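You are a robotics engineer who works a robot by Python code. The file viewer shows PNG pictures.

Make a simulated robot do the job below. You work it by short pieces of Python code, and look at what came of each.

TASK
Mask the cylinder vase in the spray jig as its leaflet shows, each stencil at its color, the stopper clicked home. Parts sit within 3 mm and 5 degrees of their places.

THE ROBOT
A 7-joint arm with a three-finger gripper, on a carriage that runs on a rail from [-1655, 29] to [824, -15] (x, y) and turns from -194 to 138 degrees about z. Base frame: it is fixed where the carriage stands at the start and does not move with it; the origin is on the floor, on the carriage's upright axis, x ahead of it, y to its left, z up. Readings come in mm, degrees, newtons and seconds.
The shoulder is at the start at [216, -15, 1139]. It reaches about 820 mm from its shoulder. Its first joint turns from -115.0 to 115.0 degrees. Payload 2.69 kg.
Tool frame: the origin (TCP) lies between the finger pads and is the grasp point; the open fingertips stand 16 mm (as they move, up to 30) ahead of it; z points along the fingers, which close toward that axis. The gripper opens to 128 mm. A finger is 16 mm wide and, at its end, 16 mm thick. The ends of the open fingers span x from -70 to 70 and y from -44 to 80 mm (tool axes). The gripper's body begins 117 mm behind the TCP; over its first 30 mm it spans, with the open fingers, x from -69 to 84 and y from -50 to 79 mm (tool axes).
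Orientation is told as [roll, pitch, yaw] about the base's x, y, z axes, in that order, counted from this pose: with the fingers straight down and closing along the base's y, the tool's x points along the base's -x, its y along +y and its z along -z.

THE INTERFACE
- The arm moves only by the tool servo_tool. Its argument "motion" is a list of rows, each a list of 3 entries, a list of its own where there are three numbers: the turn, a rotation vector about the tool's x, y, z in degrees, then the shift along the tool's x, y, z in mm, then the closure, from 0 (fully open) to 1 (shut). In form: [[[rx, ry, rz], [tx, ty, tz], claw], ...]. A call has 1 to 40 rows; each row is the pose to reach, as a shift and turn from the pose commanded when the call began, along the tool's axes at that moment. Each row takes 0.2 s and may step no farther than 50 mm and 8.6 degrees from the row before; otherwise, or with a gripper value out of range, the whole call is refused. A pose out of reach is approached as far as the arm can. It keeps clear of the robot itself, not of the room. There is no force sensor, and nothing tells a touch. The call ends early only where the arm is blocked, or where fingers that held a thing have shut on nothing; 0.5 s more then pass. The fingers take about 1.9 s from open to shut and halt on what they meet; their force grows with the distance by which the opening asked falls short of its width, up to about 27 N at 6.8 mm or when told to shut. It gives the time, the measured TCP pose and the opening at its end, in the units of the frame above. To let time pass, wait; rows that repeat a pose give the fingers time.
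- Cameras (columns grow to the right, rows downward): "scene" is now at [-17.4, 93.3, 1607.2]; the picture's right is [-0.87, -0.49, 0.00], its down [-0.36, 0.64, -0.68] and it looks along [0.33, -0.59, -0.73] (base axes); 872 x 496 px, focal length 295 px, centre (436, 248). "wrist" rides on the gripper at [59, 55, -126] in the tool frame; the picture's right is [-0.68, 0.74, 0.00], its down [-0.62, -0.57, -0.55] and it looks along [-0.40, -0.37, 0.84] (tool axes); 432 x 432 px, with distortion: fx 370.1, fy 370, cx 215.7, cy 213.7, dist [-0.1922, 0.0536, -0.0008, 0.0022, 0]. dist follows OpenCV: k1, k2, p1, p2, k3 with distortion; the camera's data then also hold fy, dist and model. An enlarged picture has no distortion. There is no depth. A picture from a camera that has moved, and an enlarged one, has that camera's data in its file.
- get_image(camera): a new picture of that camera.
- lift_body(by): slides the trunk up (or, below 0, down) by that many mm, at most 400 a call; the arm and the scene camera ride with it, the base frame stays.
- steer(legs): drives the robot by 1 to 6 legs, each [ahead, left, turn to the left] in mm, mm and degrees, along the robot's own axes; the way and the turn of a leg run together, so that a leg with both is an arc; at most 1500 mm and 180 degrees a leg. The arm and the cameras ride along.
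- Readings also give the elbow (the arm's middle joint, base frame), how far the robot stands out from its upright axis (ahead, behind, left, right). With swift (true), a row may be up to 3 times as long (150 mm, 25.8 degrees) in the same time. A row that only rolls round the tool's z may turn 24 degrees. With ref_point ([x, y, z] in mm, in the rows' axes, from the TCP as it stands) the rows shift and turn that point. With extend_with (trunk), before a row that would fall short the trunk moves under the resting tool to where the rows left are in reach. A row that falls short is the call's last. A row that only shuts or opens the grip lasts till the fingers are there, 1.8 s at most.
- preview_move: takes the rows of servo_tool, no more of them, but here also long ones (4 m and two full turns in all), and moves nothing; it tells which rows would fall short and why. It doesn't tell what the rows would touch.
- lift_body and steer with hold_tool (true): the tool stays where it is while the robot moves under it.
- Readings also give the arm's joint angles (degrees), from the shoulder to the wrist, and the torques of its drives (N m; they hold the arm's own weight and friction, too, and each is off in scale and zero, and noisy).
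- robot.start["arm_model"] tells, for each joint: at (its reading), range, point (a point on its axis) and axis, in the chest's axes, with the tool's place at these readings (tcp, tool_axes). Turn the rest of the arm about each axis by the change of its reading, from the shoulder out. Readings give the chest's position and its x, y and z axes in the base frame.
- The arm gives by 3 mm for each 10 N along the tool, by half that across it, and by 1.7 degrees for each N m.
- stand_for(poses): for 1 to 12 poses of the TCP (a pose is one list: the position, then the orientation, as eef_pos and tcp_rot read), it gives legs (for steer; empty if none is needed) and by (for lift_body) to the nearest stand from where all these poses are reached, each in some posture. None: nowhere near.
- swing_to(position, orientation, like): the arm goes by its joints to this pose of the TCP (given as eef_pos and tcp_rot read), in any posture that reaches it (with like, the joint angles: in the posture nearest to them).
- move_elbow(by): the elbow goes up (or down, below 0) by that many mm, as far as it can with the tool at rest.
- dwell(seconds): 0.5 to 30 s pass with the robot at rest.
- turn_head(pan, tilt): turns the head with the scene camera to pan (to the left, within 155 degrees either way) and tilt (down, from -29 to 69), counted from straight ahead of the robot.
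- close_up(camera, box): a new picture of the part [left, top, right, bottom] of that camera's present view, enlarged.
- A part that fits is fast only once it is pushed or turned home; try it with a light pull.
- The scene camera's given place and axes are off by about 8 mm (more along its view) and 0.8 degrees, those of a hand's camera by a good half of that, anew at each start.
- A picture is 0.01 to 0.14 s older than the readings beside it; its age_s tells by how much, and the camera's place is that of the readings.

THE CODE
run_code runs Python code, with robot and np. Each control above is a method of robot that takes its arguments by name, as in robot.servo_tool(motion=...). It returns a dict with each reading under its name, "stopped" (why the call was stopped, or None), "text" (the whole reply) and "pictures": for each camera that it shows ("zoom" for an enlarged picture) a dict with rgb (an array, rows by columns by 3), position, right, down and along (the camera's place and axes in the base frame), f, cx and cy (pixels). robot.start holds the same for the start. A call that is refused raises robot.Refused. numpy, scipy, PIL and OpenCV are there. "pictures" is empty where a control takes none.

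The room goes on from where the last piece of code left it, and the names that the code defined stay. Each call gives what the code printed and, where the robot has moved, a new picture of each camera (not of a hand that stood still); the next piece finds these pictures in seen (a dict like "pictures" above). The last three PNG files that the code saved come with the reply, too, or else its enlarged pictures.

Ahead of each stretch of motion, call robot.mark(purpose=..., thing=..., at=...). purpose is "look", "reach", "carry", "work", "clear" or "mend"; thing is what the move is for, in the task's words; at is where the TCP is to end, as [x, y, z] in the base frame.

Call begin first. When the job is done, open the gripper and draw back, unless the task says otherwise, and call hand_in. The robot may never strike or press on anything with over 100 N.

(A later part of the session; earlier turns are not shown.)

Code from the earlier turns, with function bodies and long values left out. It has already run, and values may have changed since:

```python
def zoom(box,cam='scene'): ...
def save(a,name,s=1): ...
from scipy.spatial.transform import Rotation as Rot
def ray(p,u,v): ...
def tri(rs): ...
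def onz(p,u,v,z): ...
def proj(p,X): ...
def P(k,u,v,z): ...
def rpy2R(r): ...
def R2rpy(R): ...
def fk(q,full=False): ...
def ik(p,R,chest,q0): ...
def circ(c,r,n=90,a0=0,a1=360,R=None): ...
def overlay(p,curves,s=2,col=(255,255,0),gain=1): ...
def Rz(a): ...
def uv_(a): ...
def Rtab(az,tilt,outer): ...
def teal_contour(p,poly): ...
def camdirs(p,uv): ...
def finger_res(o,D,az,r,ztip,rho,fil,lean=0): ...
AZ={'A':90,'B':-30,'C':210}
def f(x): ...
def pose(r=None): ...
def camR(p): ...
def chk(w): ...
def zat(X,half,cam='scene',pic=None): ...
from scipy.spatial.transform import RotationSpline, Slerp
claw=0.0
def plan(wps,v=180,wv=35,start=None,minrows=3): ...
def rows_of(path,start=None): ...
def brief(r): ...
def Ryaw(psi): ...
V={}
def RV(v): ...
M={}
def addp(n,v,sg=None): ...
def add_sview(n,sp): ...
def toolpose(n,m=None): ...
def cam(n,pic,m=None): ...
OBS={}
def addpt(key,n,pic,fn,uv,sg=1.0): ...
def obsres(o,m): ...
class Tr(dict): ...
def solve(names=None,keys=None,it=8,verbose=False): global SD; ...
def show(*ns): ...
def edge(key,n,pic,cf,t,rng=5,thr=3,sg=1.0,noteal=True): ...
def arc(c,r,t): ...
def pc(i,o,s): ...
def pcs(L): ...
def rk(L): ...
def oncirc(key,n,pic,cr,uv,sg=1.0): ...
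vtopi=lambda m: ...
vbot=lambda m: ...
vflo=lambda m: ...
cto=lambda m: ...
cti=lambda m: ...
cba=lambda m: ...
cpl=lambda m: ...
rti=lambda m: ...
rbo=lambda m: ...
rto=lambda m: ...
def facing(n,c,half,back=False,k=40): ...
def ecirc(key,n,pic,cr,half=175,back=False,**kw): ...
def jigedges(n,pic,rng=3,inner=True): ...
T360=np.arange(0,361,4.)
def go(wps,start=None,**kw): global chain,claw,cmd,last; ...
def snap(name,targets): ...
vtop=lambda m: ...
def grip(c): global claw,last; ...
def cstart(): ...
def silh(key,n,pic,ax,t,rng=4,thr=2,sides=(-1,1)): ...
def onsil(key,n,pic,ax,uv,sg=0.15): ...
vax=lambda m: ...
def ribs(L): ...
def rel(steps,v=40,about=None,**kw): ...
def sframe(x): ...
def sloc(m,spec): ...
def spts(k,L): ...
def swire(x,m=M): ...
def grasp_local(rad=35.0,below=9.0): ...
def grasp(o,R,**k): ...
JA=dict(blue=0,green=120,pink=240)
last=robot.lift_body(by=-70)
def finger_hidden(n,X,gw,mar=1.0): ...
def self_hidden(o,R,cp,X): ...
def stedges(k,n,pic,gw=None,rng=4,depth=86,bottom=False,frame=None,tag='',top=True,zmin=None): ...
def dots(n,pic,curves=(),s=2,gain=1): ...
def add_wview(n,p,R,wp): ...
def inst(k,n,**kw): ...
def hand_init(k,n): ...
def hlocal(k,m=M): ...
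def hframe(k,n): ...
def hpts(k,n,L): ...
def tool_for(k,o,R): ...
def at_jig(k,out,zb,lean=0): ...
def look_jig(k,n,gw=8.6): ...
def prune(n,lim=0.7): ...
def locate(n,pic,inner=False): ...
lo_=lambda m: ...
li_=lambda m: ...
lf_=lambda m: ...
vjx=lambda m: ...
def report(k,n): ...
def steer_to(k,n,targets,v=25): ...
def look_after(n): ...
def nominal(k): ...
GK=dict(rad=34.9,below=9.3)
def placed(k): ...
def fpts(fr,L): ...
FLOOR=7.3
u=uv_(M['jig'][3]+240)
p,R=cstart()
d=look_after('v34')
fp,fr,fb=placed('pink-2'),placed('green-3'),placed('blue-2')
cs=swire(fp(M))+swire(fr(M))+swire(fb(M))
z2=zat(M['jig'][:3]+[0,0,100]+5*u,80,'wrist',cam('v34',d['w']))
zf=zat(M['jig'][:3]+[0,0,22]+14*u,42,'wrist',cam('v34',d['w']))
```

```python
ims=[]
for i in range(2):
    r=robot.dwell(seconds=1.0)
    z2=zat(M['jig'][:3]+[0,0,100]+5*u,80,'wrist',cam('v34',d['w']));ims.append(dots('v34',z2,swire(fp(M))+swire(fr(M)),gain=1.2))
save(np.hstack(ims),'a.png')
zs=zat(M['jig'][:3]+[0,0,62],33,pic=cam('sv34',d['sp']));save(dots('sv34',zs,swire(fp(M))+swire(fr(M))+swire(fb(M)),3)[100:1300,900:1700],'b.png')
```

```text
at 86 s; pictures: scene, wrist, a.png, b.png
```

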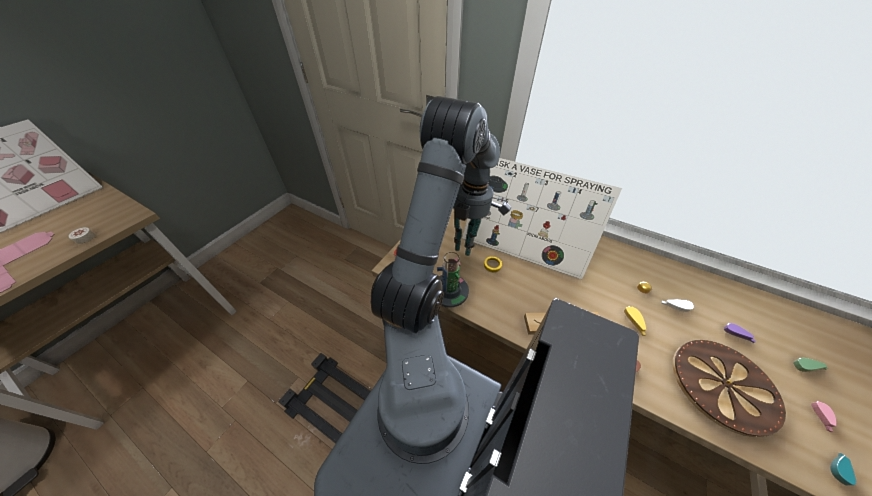

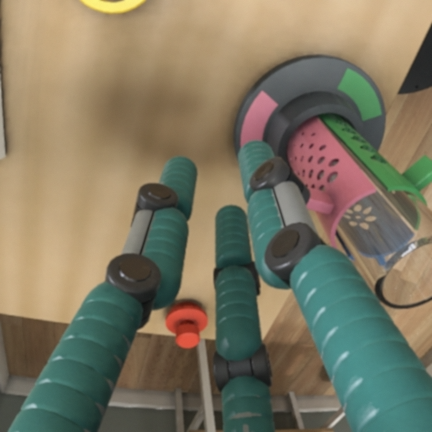

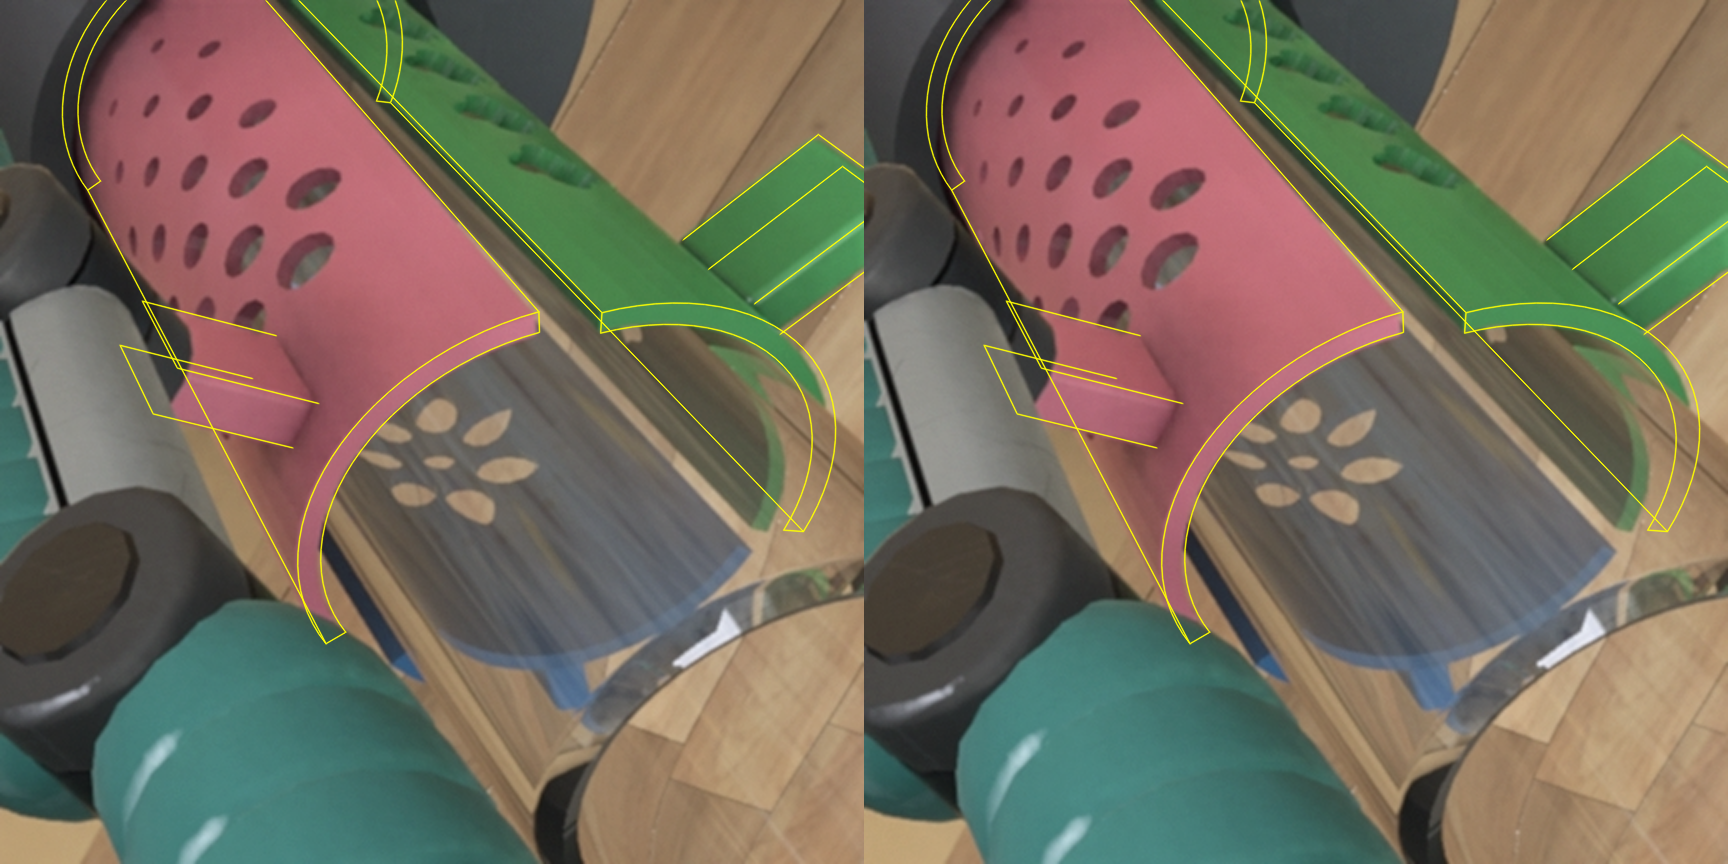

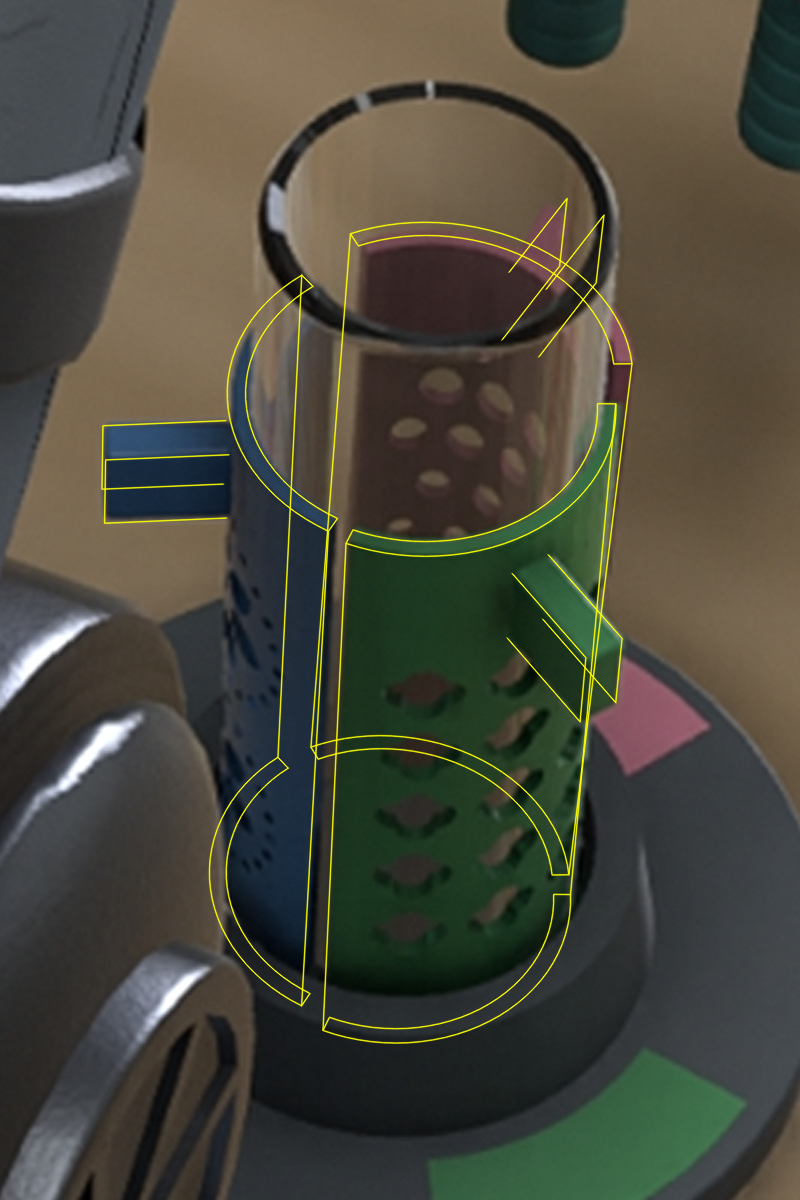

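```python
a=M['jig'][3]+240;u=uv_(a);sd=uv_(a+90)
pn,Rn=grasp(M['jig'][:3]+[0,0,FLOOR+M['sten'][3]],Rz(a),**GK)
robot.mark(purpose='mend',thing='pink stencil',at=pn.tolist())
go([(pn+9*u-0.4*sd+[0,0,1.5],Rn,claw,70),(pn-0.6*u-0.4*sd+[0,0,1],Rn,claw,9)],start=cstart())
def look_close(n,k,key,init):
    u=uv_(M['jig'][3]+JA[k])
    d=look_after(n);d['jig']=zat(M['jig'][:3]+[0,0,8],105,'wrist',cam(n,d['w']));locate(n,d['jig']);d['top']=zat(M['jig'][:3]+[0,0,85]+10*u,75,'wrist',cam(n,d['w']))
    print('hand from nominal',Rz(a).T@(toolpose(n)[0]-pn),Rot.from_matrix(Rz(a).T@toolpose(n)[1]@Rn.T@Rz(a)).as_rotvec(degrees=True))
    addp(key,[0,0,-0.7,0,0.3,0],[.4,.5,.4,1,3,2]);M[key][:]=init;f_=placed(key)
    for rng in (10,4,2.5):
        stedges(key,n,d['top'],last['gripper_width'],rng,depth=90,frame=f_);solve([key])
    show(key);cs=swire(f_(M))+swire(fr(M))
    save(dots('s'+n,d['s'],cs+swire(fb(M)),3)[100:1300,800:1800],'b.png');save(np.hstack([dots(n,d['top'],cs,gain=1.2),overlay(d['top'],[],gain=1.2)]),'a.png');return d,f_
d,fp=look_close('v35','pink','pink-3',[0,-0.2,-0.7,0,0.5,-1])
```

```text
{'stopped': None, 'time_s': 88.2, 'eef_pos': [434.1, -417.0, 889.1], 'tcp_rot': [3.9, -7.0, 60.2], 'gripper_width': 24.3, 'joint angles': [46.4, 39.3, 28.5, 113.0, -13.3, 54.2, -161.2], 'joint torques': [0.24, -0.15, -10.58, -5.13, -0.11, 0.24, 0.05], 'chest position': [239.4, -3.7, 1091.7]}
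meas-chain [-1.02  3.39 -2.95] [ 0.09 -0.11 -0.05]
hand from nominal [-0.58 -0.16  0.77] [ 0.21 -0.04  0.21]
pink-3 [-0.17 -0.49 -0.76  0.32  0.25 -0.78] +- [0.33 0.27 0.36 0.24 0.21 1.19]
at 88 s; pictures: scene, wrist, b.png, a.png
```

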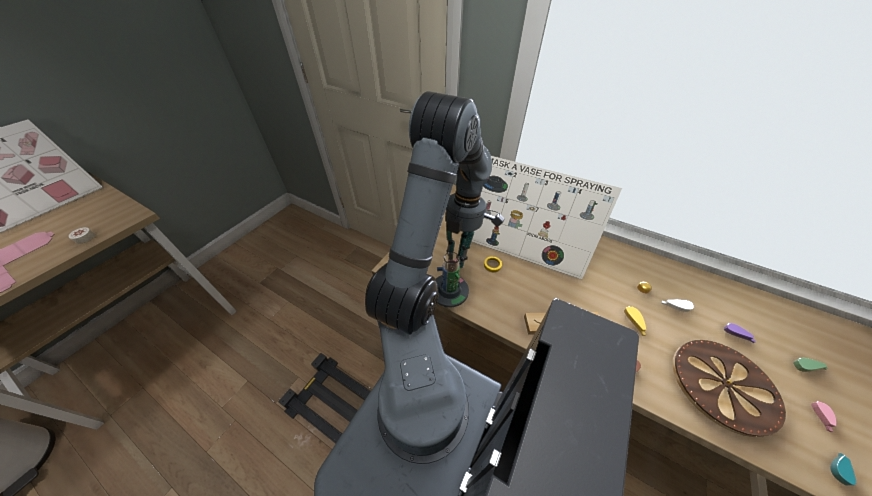

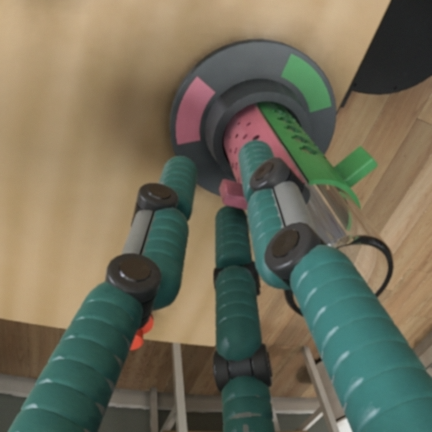

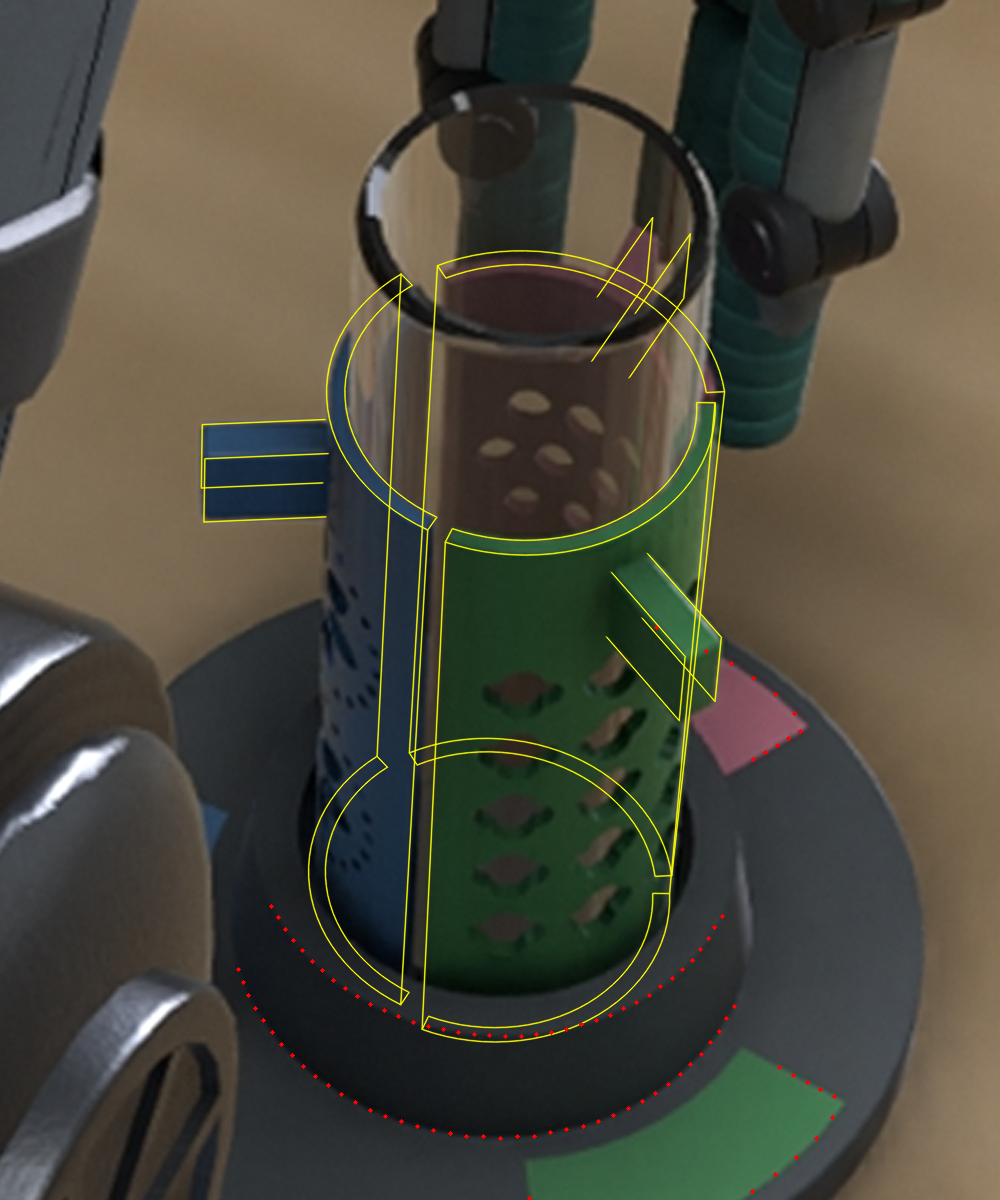

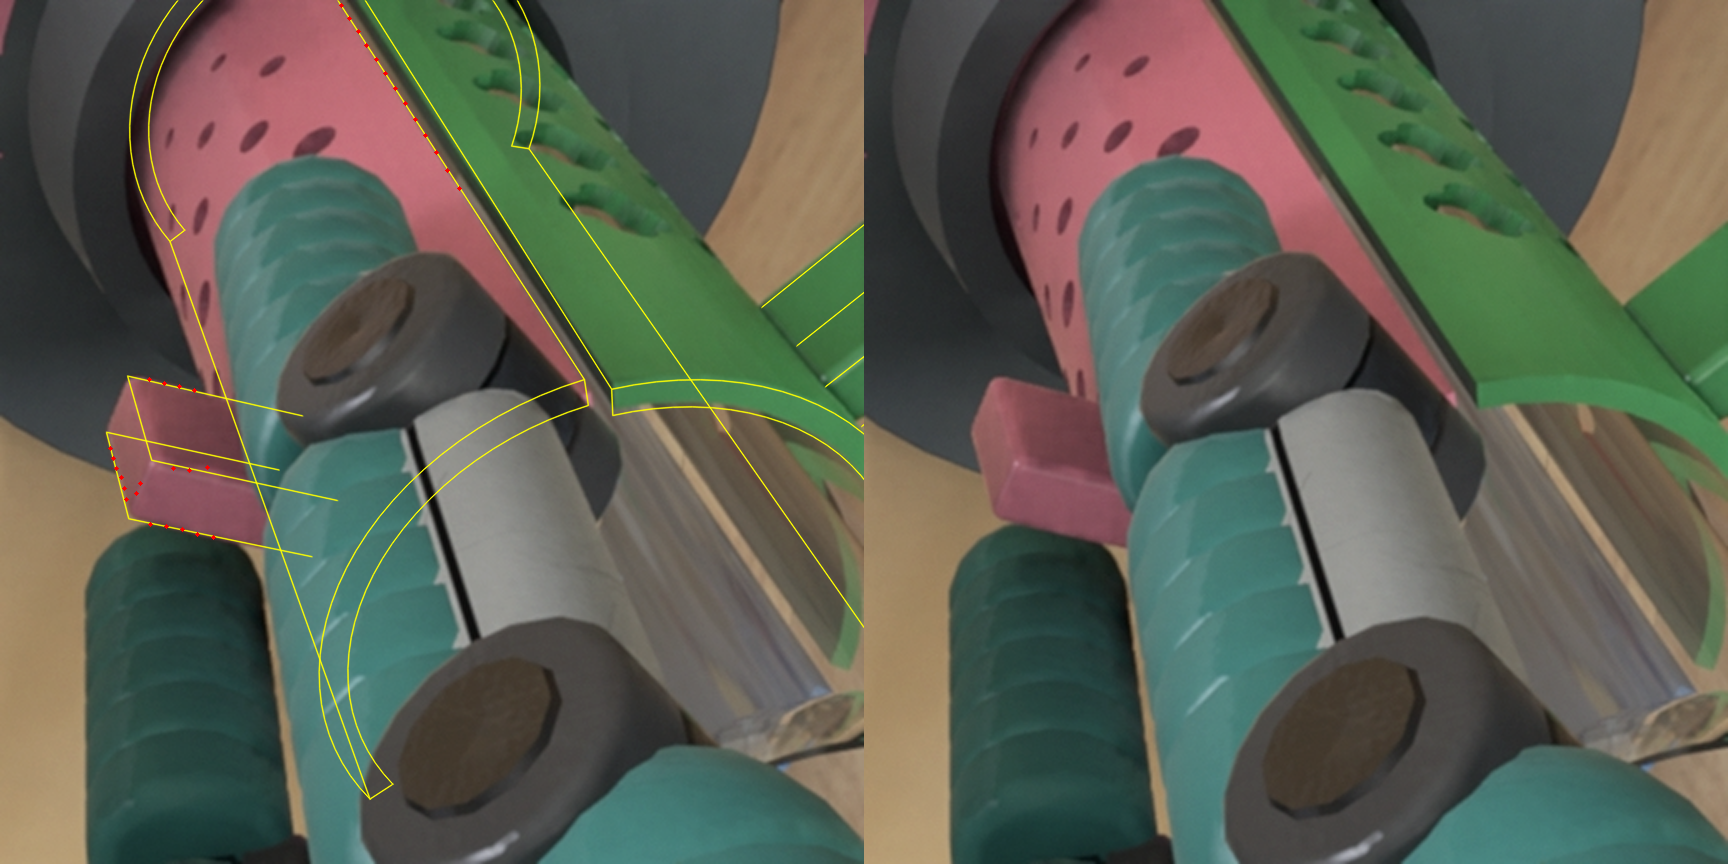

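```python
def gaps(n,key):
    p,R=toolpose(n);o,Rs_=placed(key)(M);gw=V[n]['r']['gripper_width'];out={}
    for k in 'AC':
        X=np.array([p+R@(uv_(AZ[k])*(gw/2+8+0.02*(29.4-z))+[0,0,z]) for z in np.arange(5,27.1,1)]);Xl=(X-o)@Rs_
        out[k]=round(float(np.hypot(Xl[:,0],Xl[:,1]).min()-7.9-M['sten'][1]),2)
    return out
for n,key in(('v24','green-2'),('v33','pink-1'),('v35','pink-3')): print(n,gaps(n,key))
```

```text
v24 {'A': 1.38, 'C': 1.67}
v33 {'A': -0.06, 'C': 0.58}
v35 {'A': 1.0, 'C': 1.42}
at 88 s; pictures: none, as the robot has not moved
```

```python
p,R=cstart()
robot.mark(purpose='clear',thing='pink stencil',at=(p+40*u+[-4,0,2]).tolist())
go([(p+6*u+[0,0,0.5],R,claw,15),(p+40*u+[-4,0,2],R,claw,70)],start=(p,R))
d=look_after('v36');d['top']=zat(M['jig'][:3]+[0,0,100]+5*u,80,'wrist',cam('v36',d['w']))
addp('pink-4',[0,0,-.7,0,0,0],[.4,.5,.4,1,3,2]);M['pink-4'][:]=M['pink-3'];fp=placed('pink-4')
for rng in (6,3,2):
    stedges('pink-4','v36',d['top'],last['gripper_width'],rng,depth=90,frame=fp);solve(['pink-4'])
show('pink-4');cs=swire(fp(M))+swire(fr(M))
save(np.hstack([dots('sv36',d['s'],cs+swire(fb(M)),3)[100:1300,900:1700],overlay(d['s'],[],3)[100:1300,900:1700]]),'b.png');save(np.hstack([dots('v36',d['top'],cs,gain=1.2),overlay(d['top'],[],gain=1.2)]),'a.png')
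```

```text
{'stopped': None, 'time_s': 90.0, 'eef_pos': [428.9, -458.1, 890.7], 'tcp_rot': [3.9, -7.1, 60.2], 'gripper_width': 24.3, 'joint angles': [50.4, 35.0, 33.4, 102.8, -15.4, 60.6, -162.8], 'joint torques': [0.17, 0.07, -12.21, -4.96, 0.05, 0.1, 0.05], 'chest position': [239.4, -3.7, 1091.7]}
meas-chain [-2.54  2.3  -3.38] [ 0.18 -0.16 -0.05]
pink-4 [-0.17 -0.48 -0.69  0.09 -0.08 -1.22] +- [0.37 0.27 0.4  0.2  0.32 1.1 ]
at 90 s; pictures: scene, wrist, b.png, a.png
```

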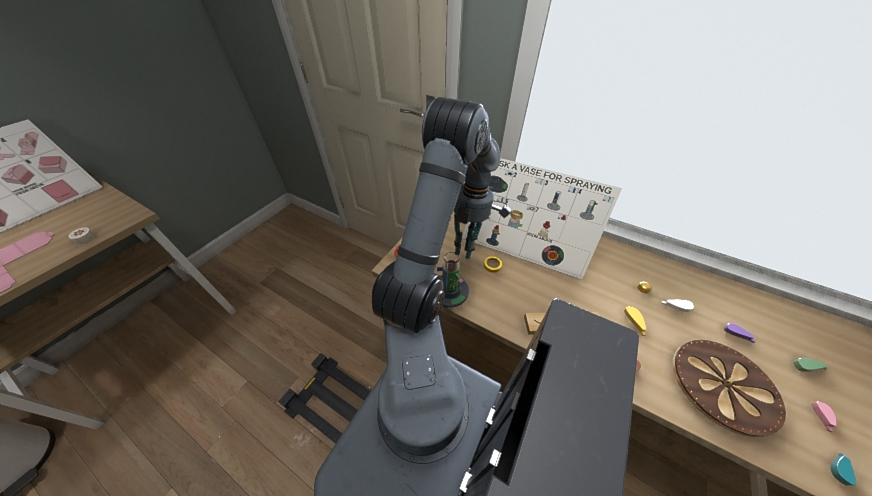

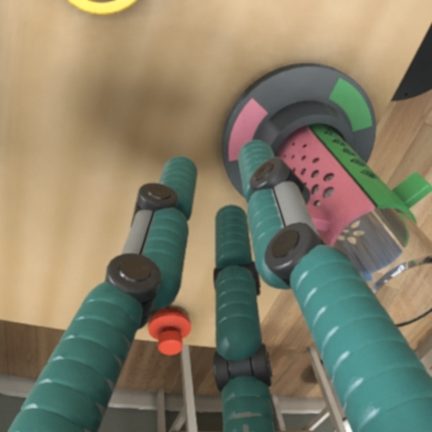

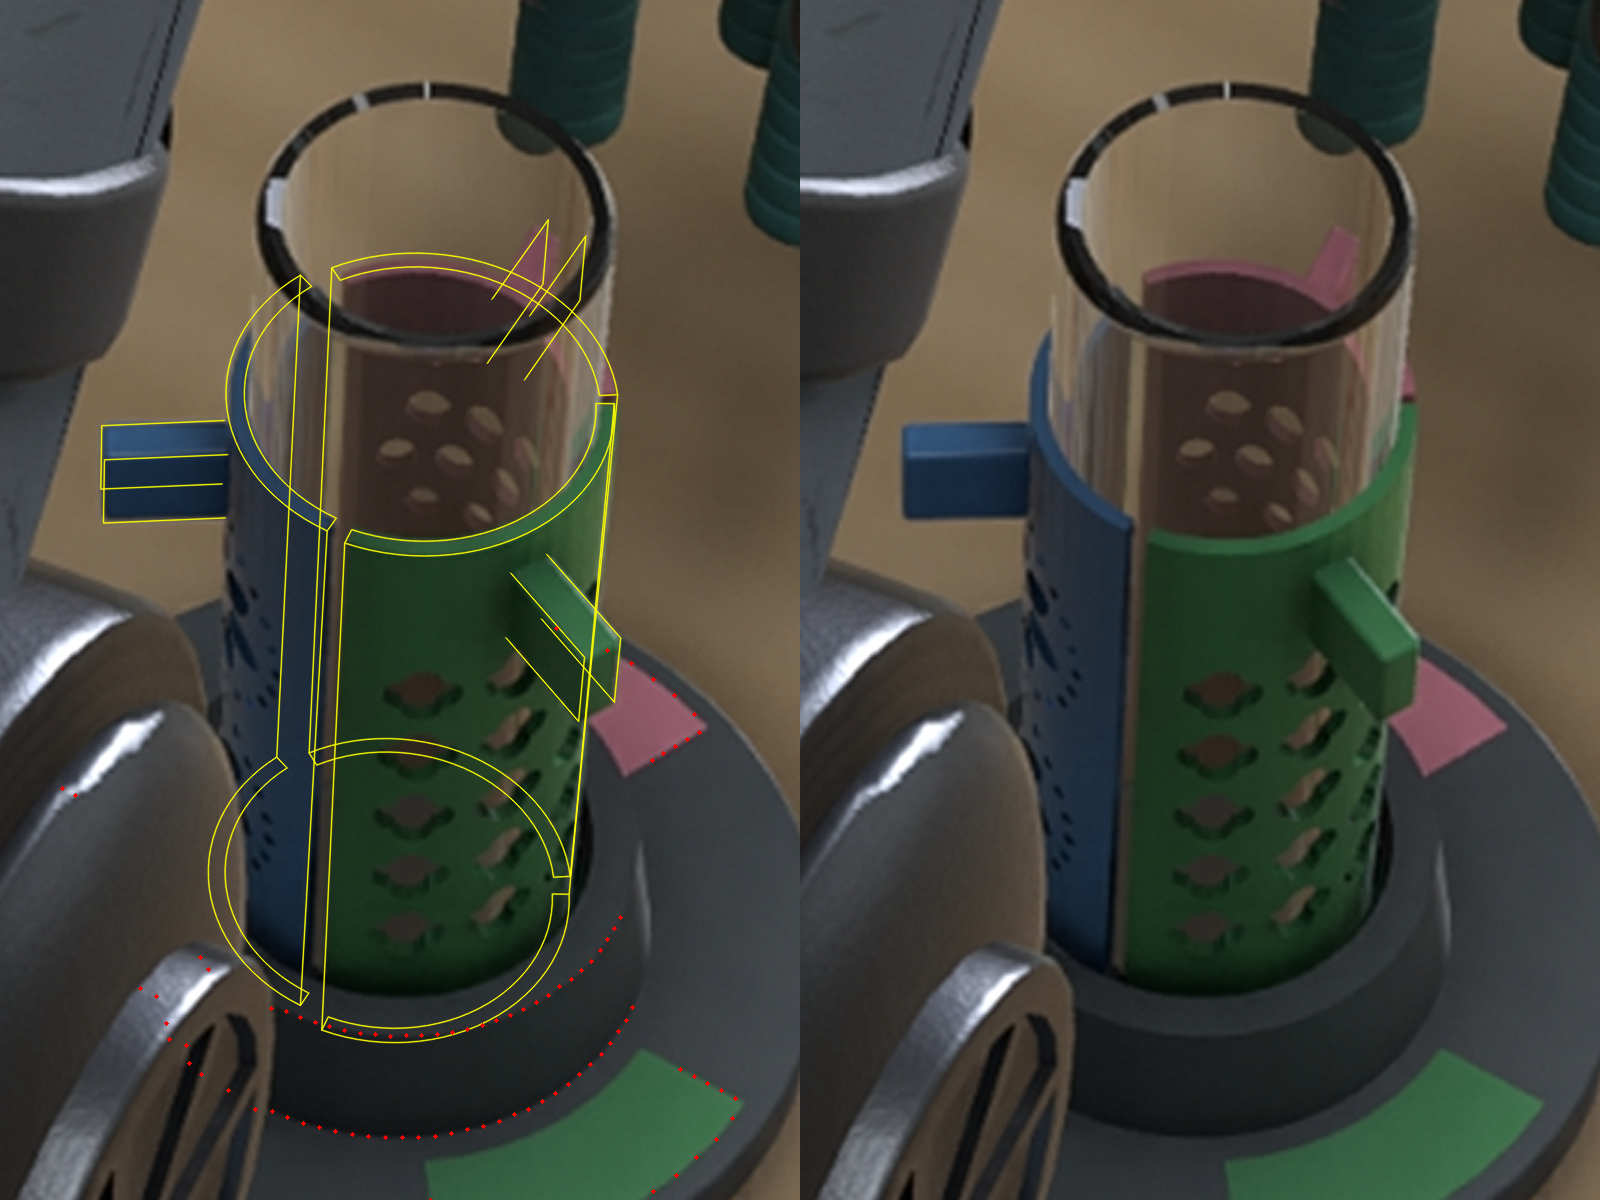

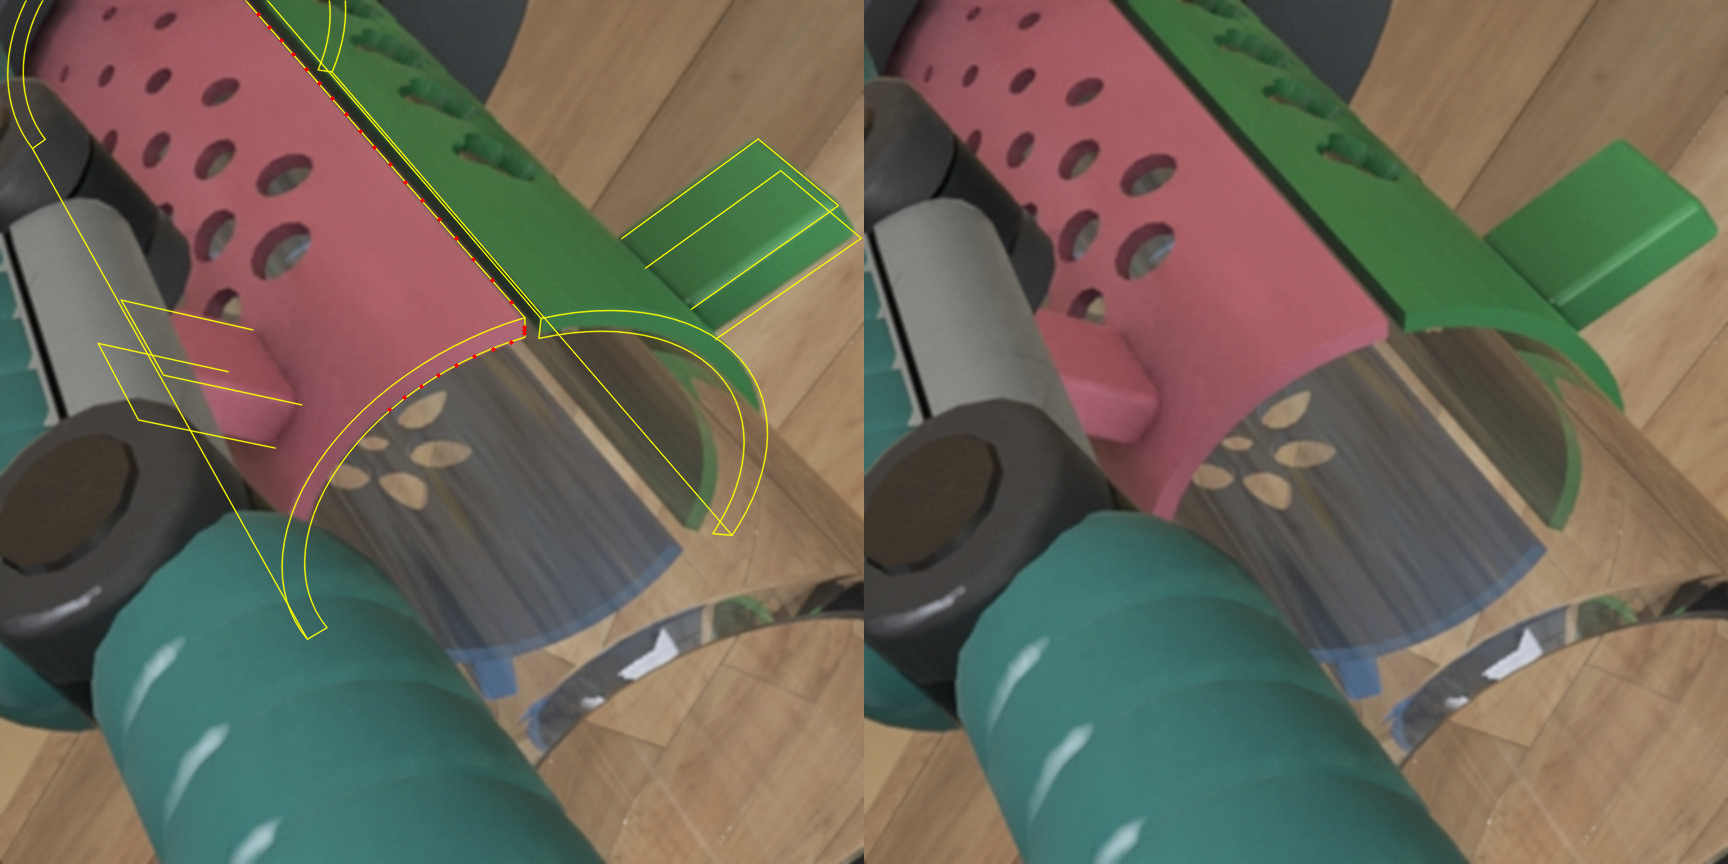

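```python
print(M['ring0'],M['ring'],M['rack'][2],M['jig'])
ZT=M['rack'][2]
robot.mark(purpose='reach',thing='yellow ring',at=[*M['ring0'],ZT+32.5])
p,R=cstart();sl=Slerp([0,1],Rot.from_matrix([R,Ryaw(0.3)]))
go([([395,-502,876],sl(0.4).as_matrix(),0.68),(np.r_[M['ring0'],825],Ryaw(0.3),0.40)],start=(p,R),v=130,wv=40)
d=snap('v37',dict(ring=(np.r_[M['ring0'],770],72)))
for rng in (7,3):
    ecirc('rti_v37','v37',d['ring'],rti,rng=rng);ecirc('rbo_v37','v37',d['ring'],rbo,60,rng=rng);solve(['d_v37','ring0','ring'])
core=[k for k in OBS if not any(k.startswith(s) for s in('green-','blue-','pink-'))]
solve(keys=core,it=3);show('ring0','ring','rack','jig','d_v37','wm');print(toolpose('v37')[0],R2rpy(toolpose('v37')[1]))
d['rz']=zat(np.r_[M['ring0']+18*uv_(-43)[:2],768],36,'wrist',cam('v37',d['w']))
save(np.hstack([dots('v37',d['ring'],[arc(*c(M),T360) for c in(rti,rbo)]),overlay(cam('v37',d['rz']),[],gain=1.8)]),'a.png')
```

```text
[ 354.9  -538.08] [29.07 22.56 15.89] 759.3115079273753 [ 433.87 -375.65  771.92   30.31]
{'stopped': None, 'time_s': 92.4, 'eef_pos': [355.4, -537.4, 823.5], 'tcp_rot': [0.1, 0.1, 0.2], 'gripper_width': 76.5, 'joint angles': [48.6, 47.9, 48.2, 89.9, -13.0, 48.9, -109.3], 'joint torques': [0.43, -0.23, -14.65, -5.21, -0.1, -0.06, -0.04], 'chest position': [238.3, -4.7, 1087.9]}
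meas-chain [-1.49  2.86 -4.26] [ 0.15  0.1  -0.24]
ring0 [ 354.98 -538.01] +- [0.17 0.2 ]
ring [29.07 22.56 15.9 ] +- [0.17 0.06 0.27]
rack [ 173.27 -356.72  758.78  210.43  209.79   55.84   21.36] +- [0.32 0.33 0.5  0.11 0.42 0.41 0.42]
jig [ 433.91 -375.55  771.45   30.31] +- [0.12 0.12 0.42 0.04]
d_v37 [0. 0. 0. 0. 0. 0.] +- None
wm [ 2.11 -0.87  1.72 -0.12  0.45  0.26] +- [0.17 0.15 0.42 0.03 0.04 0.03]
[ 355.6  -537.42  823.9 ] [0.08 0.09 0.23]
at 92 s; pictures: scene, wrist, a.png
```

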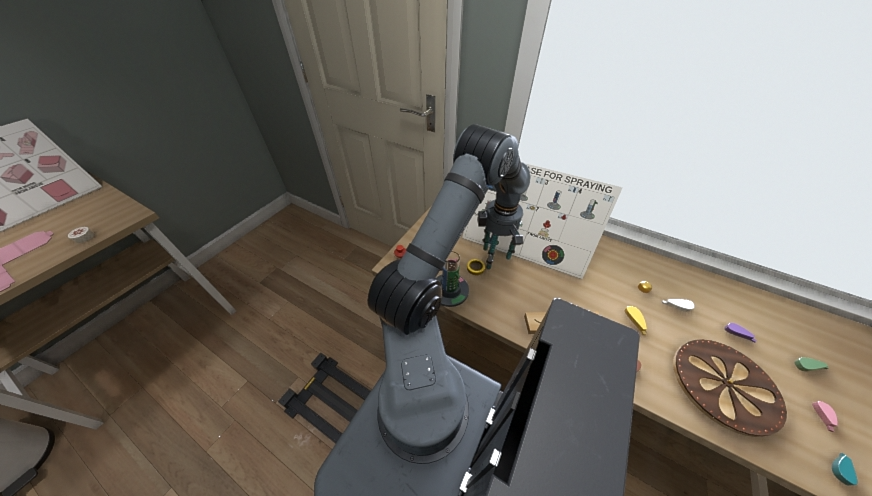

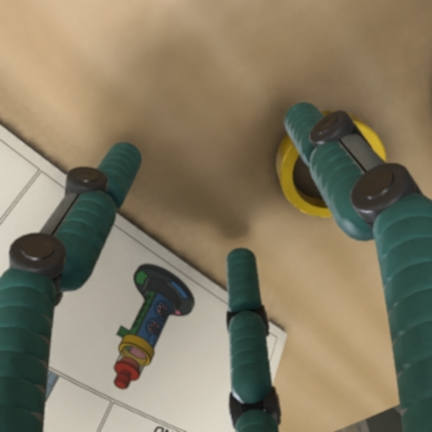

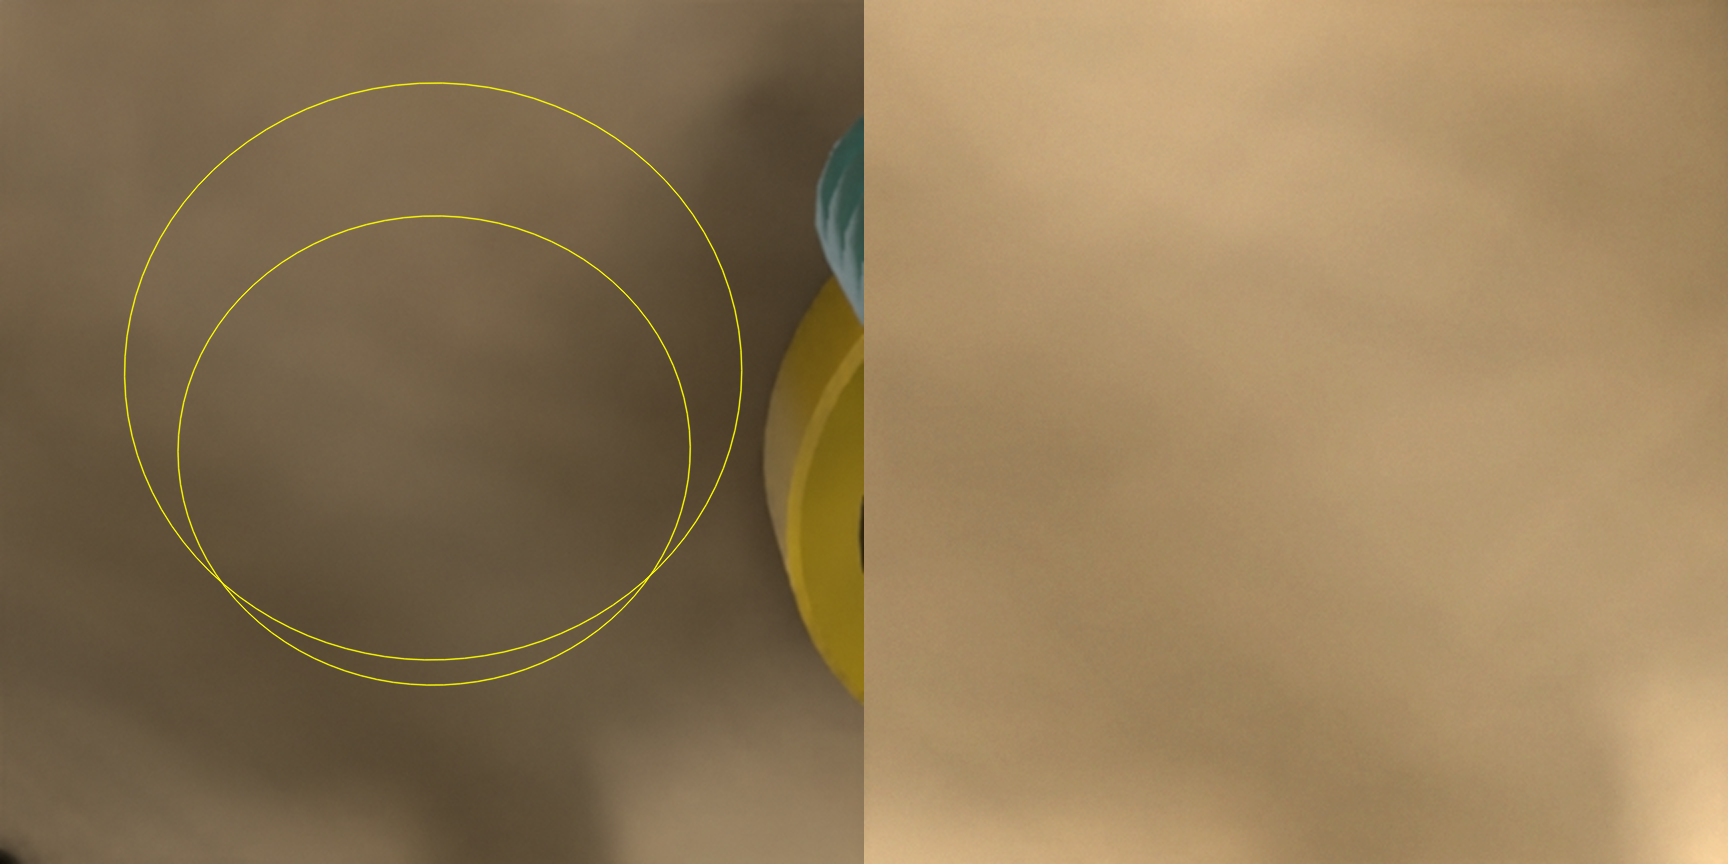

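```python
print(last['text'])
d['ring2']=zoom([265,95,405,235],'wrist')
sp=robot.get_image(camera='scene')['pictures']['scene'];add_sview('sv37',sp);d['sp']=sp
d['s']=zat(M['jig'][:3]+[0,0,62],33,pic=cam('sv37',sp));locate('sv37',d['s']);show('d_sv37')
d['sr']=zoom([452,253,500,281])
save(overlay(d['ring2'],[],2,gain=1.3),'a.png');save(dots('sv37',d['s'],swire(fp(M))+swire(fr(M))+swire(fb(M))+[arc(*rbo(M),T360)]),'b.png');save(d['sr']['rgb'],'c.png',1.5)
```

```text
time_s: 92.4
eef_pos: [355.4, -537.4, 823.5]
tcp_rot: [0.1, 0.1, 0.2]
gripper_width: 76.5
joint angles: [48.6, 47.9, 48.2, 89.9, -13.0, 48.9, -109.3]
joint torques: [0.43, -0.23, -14.65, -5.21, -0.1, -0.06, -0.04]
elbow: [377.5, -358.0, 1254.0]
joints allow a turn about the tool's z of: [290.0, -70.0]
trunk travel left (down, up): [-706.0, 284.0]
robot x, y, heading: [239.3, 0.0, 0.2]
stands out: [798.0, 2106.0, 233.0, 586.0]
chest position: [238.3, -4.7, 1087.9]
chest axes: [[1.0, 0.0016, -0.0001], [-0.0016, 1.0, 0.0001], [0.0001, -0.0001, 1.0]]
head pan, tilt: [-60.6, 47.2]
d_sv37 [ 0.    0.05  0.03  0.01 -0.    0.  ] +- [0.56 0.55 0.58 0.04 0.05 0.07]
at 92 s; pictures: a.png, b.png, c.png
```

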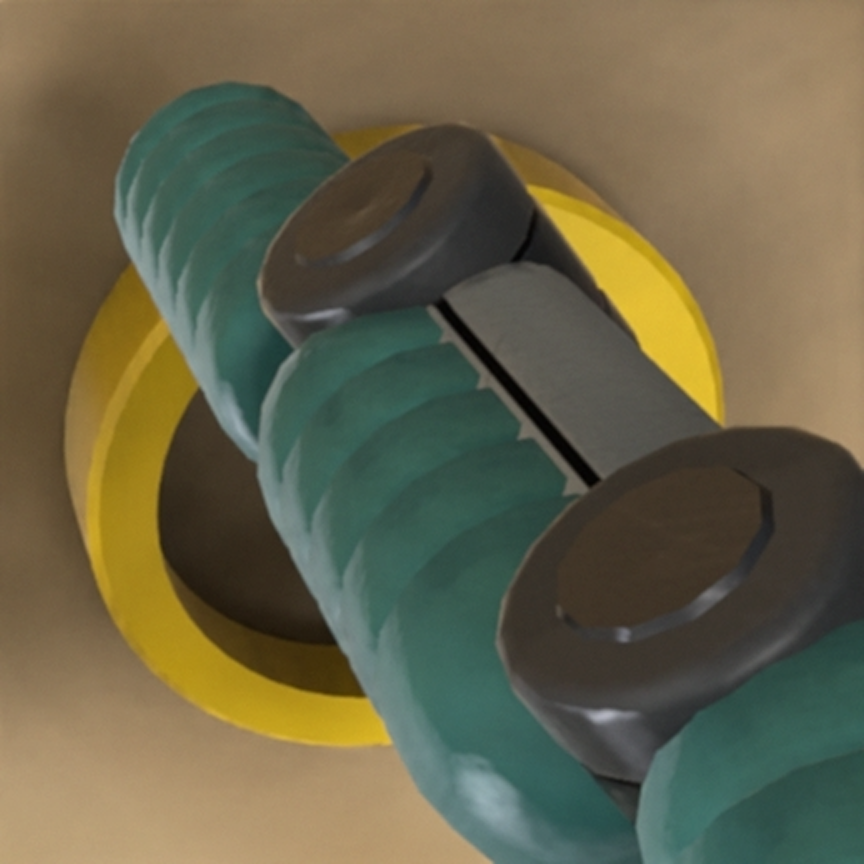

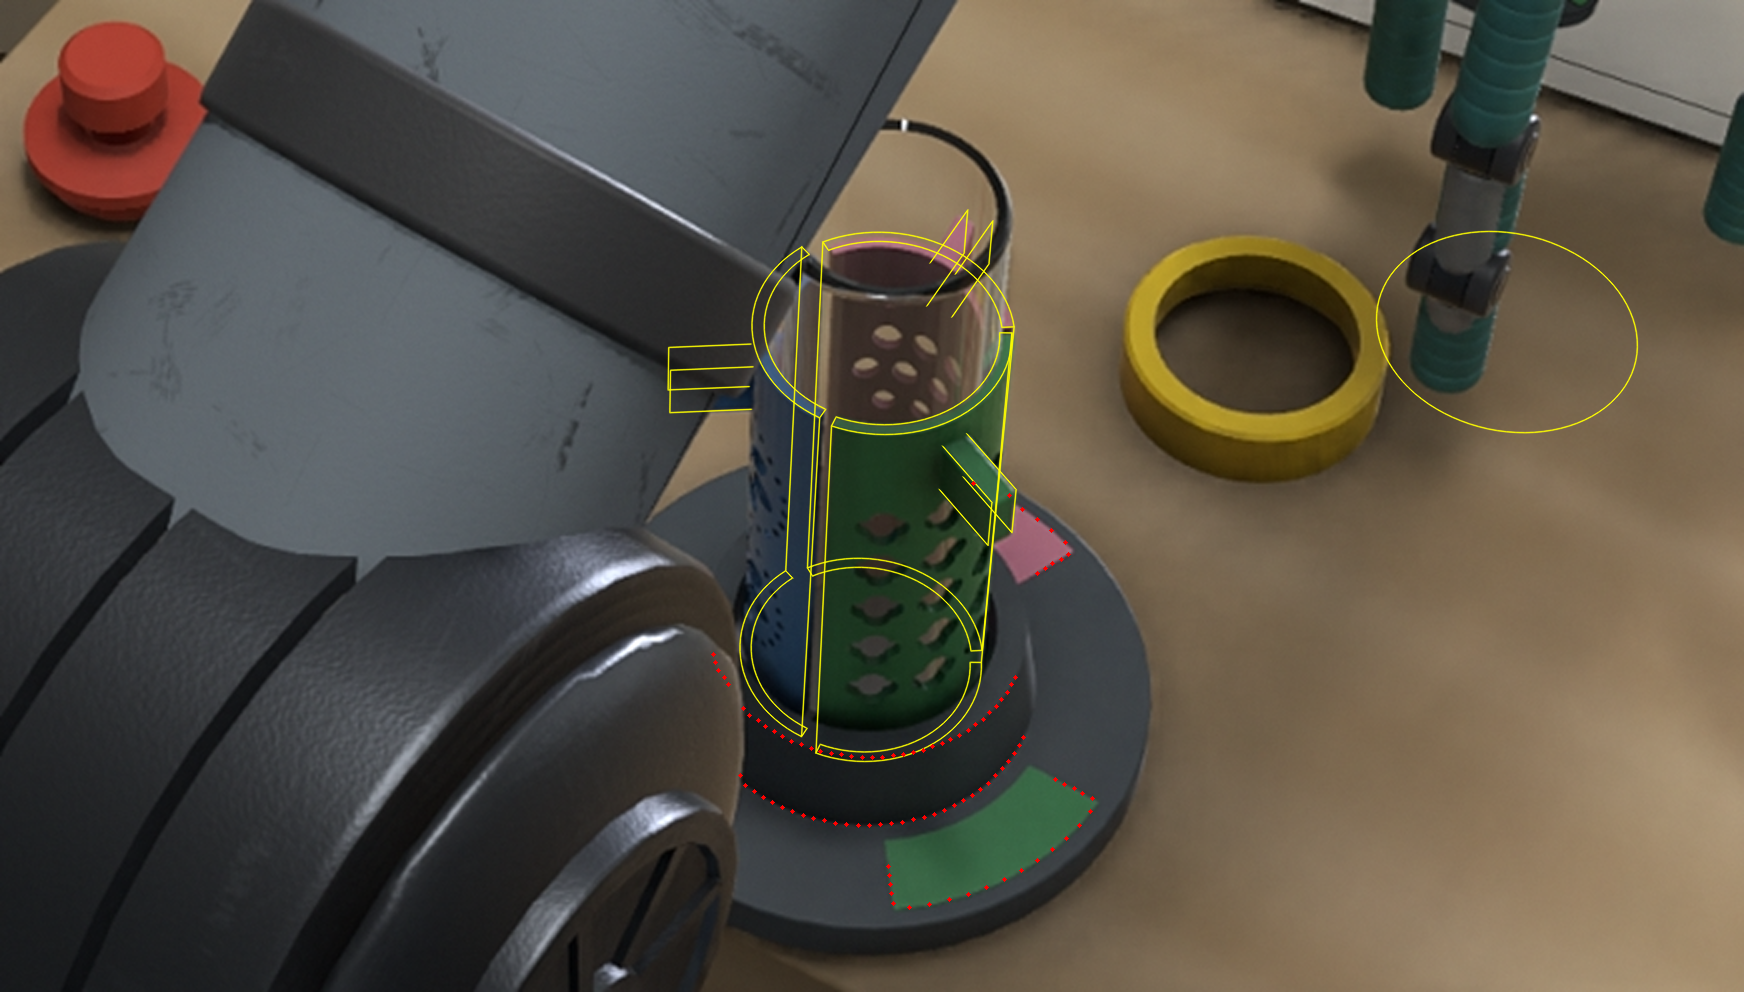

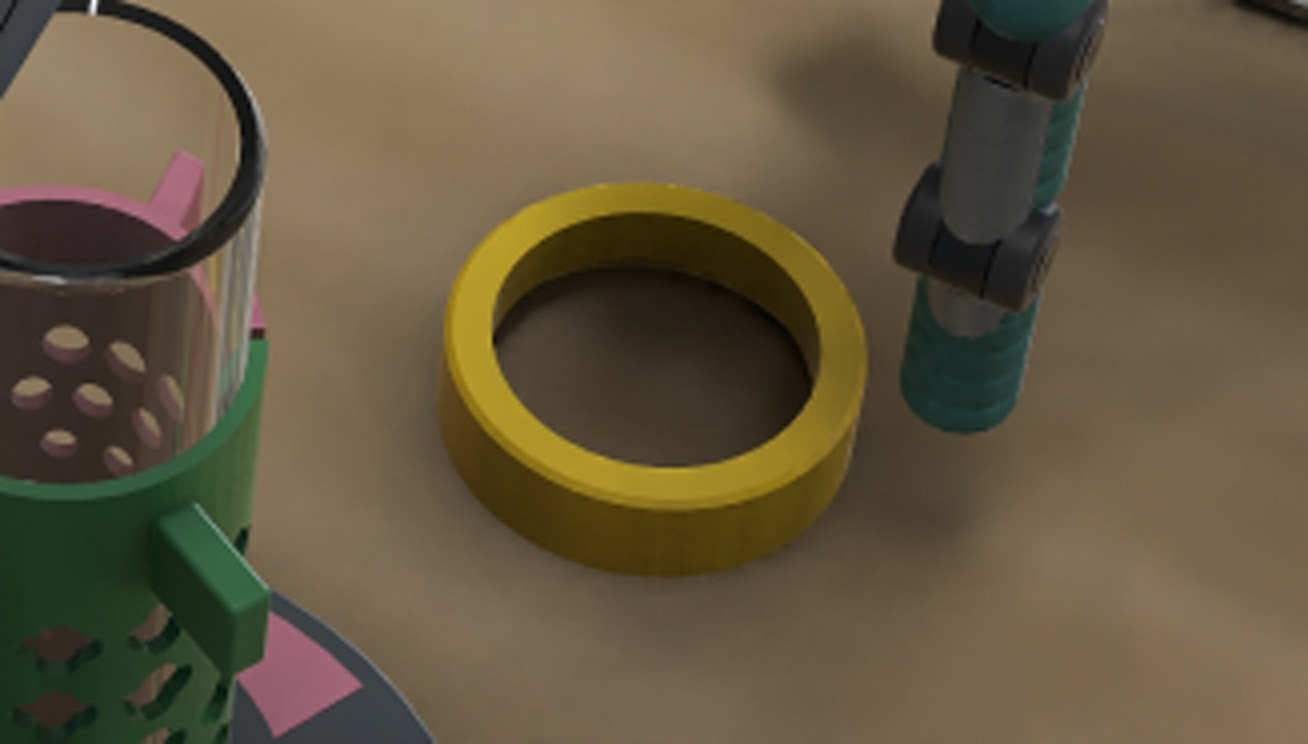

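```python
c=onz(cam('sv37',d['sr']),656/1.5,340/1.5,M['rack'][2]+15.9);print(c)
addp('ring1',c[:2]);addp('rchk',[0,0])
def ringc(key):
    return (lambda m:(np.r_[m[key],m['rack'][2]+m['ring'][2]+m['rchk'][0]],m['ring'][1]),lambda m:(np.r_[m[key],m['rack'][2]],m['ring'][0]),lambda m:(np.r_[m[key],m['rack'][2]+m['ring'][2]-1+m['rchk'][1]],m['ring'][0]))
r1i,r1b,r1o=ringc('ring1')
for rng in (4,2.5):
    ecirc('r1i_sv37','sv37',d['sr'],r1i,rng=rng);ecirc('r1b_sv37','sv37',d['sr'],r1b,70,rng=rng);ecirc('r1o_sv37','sv37',d['sr'],r1o,60,rng=rng);solve(['ring1','rchk'])
show('ring1','rchk');print('moved',M['ring1']-M['ring0'],np.linalg.norm(M['ring1']-M['ring0']),'from jig',np.linalg.norm(M['ring1']-M['jig'][:2]))
cs=[arc(*c_(M),T360) for c_ in(r1i,r1b,r1o)]
save(dots('v37',d['ring2'],cs),'a.png');save(dots('sv37',d['sr'],cs,1.5),'b.png')
```

```text
[ 399.43 -496.45  774.68]
ring1 [ 399.53 -496.73] +- [0.06 0.09]
rchk [-0.01  0.09] +- [0.17 0.16]
moved [44.56 41.27] 60.734829394077714 from jig 125.97089223914821
at 92 s; pictures: a.png, b.png
```

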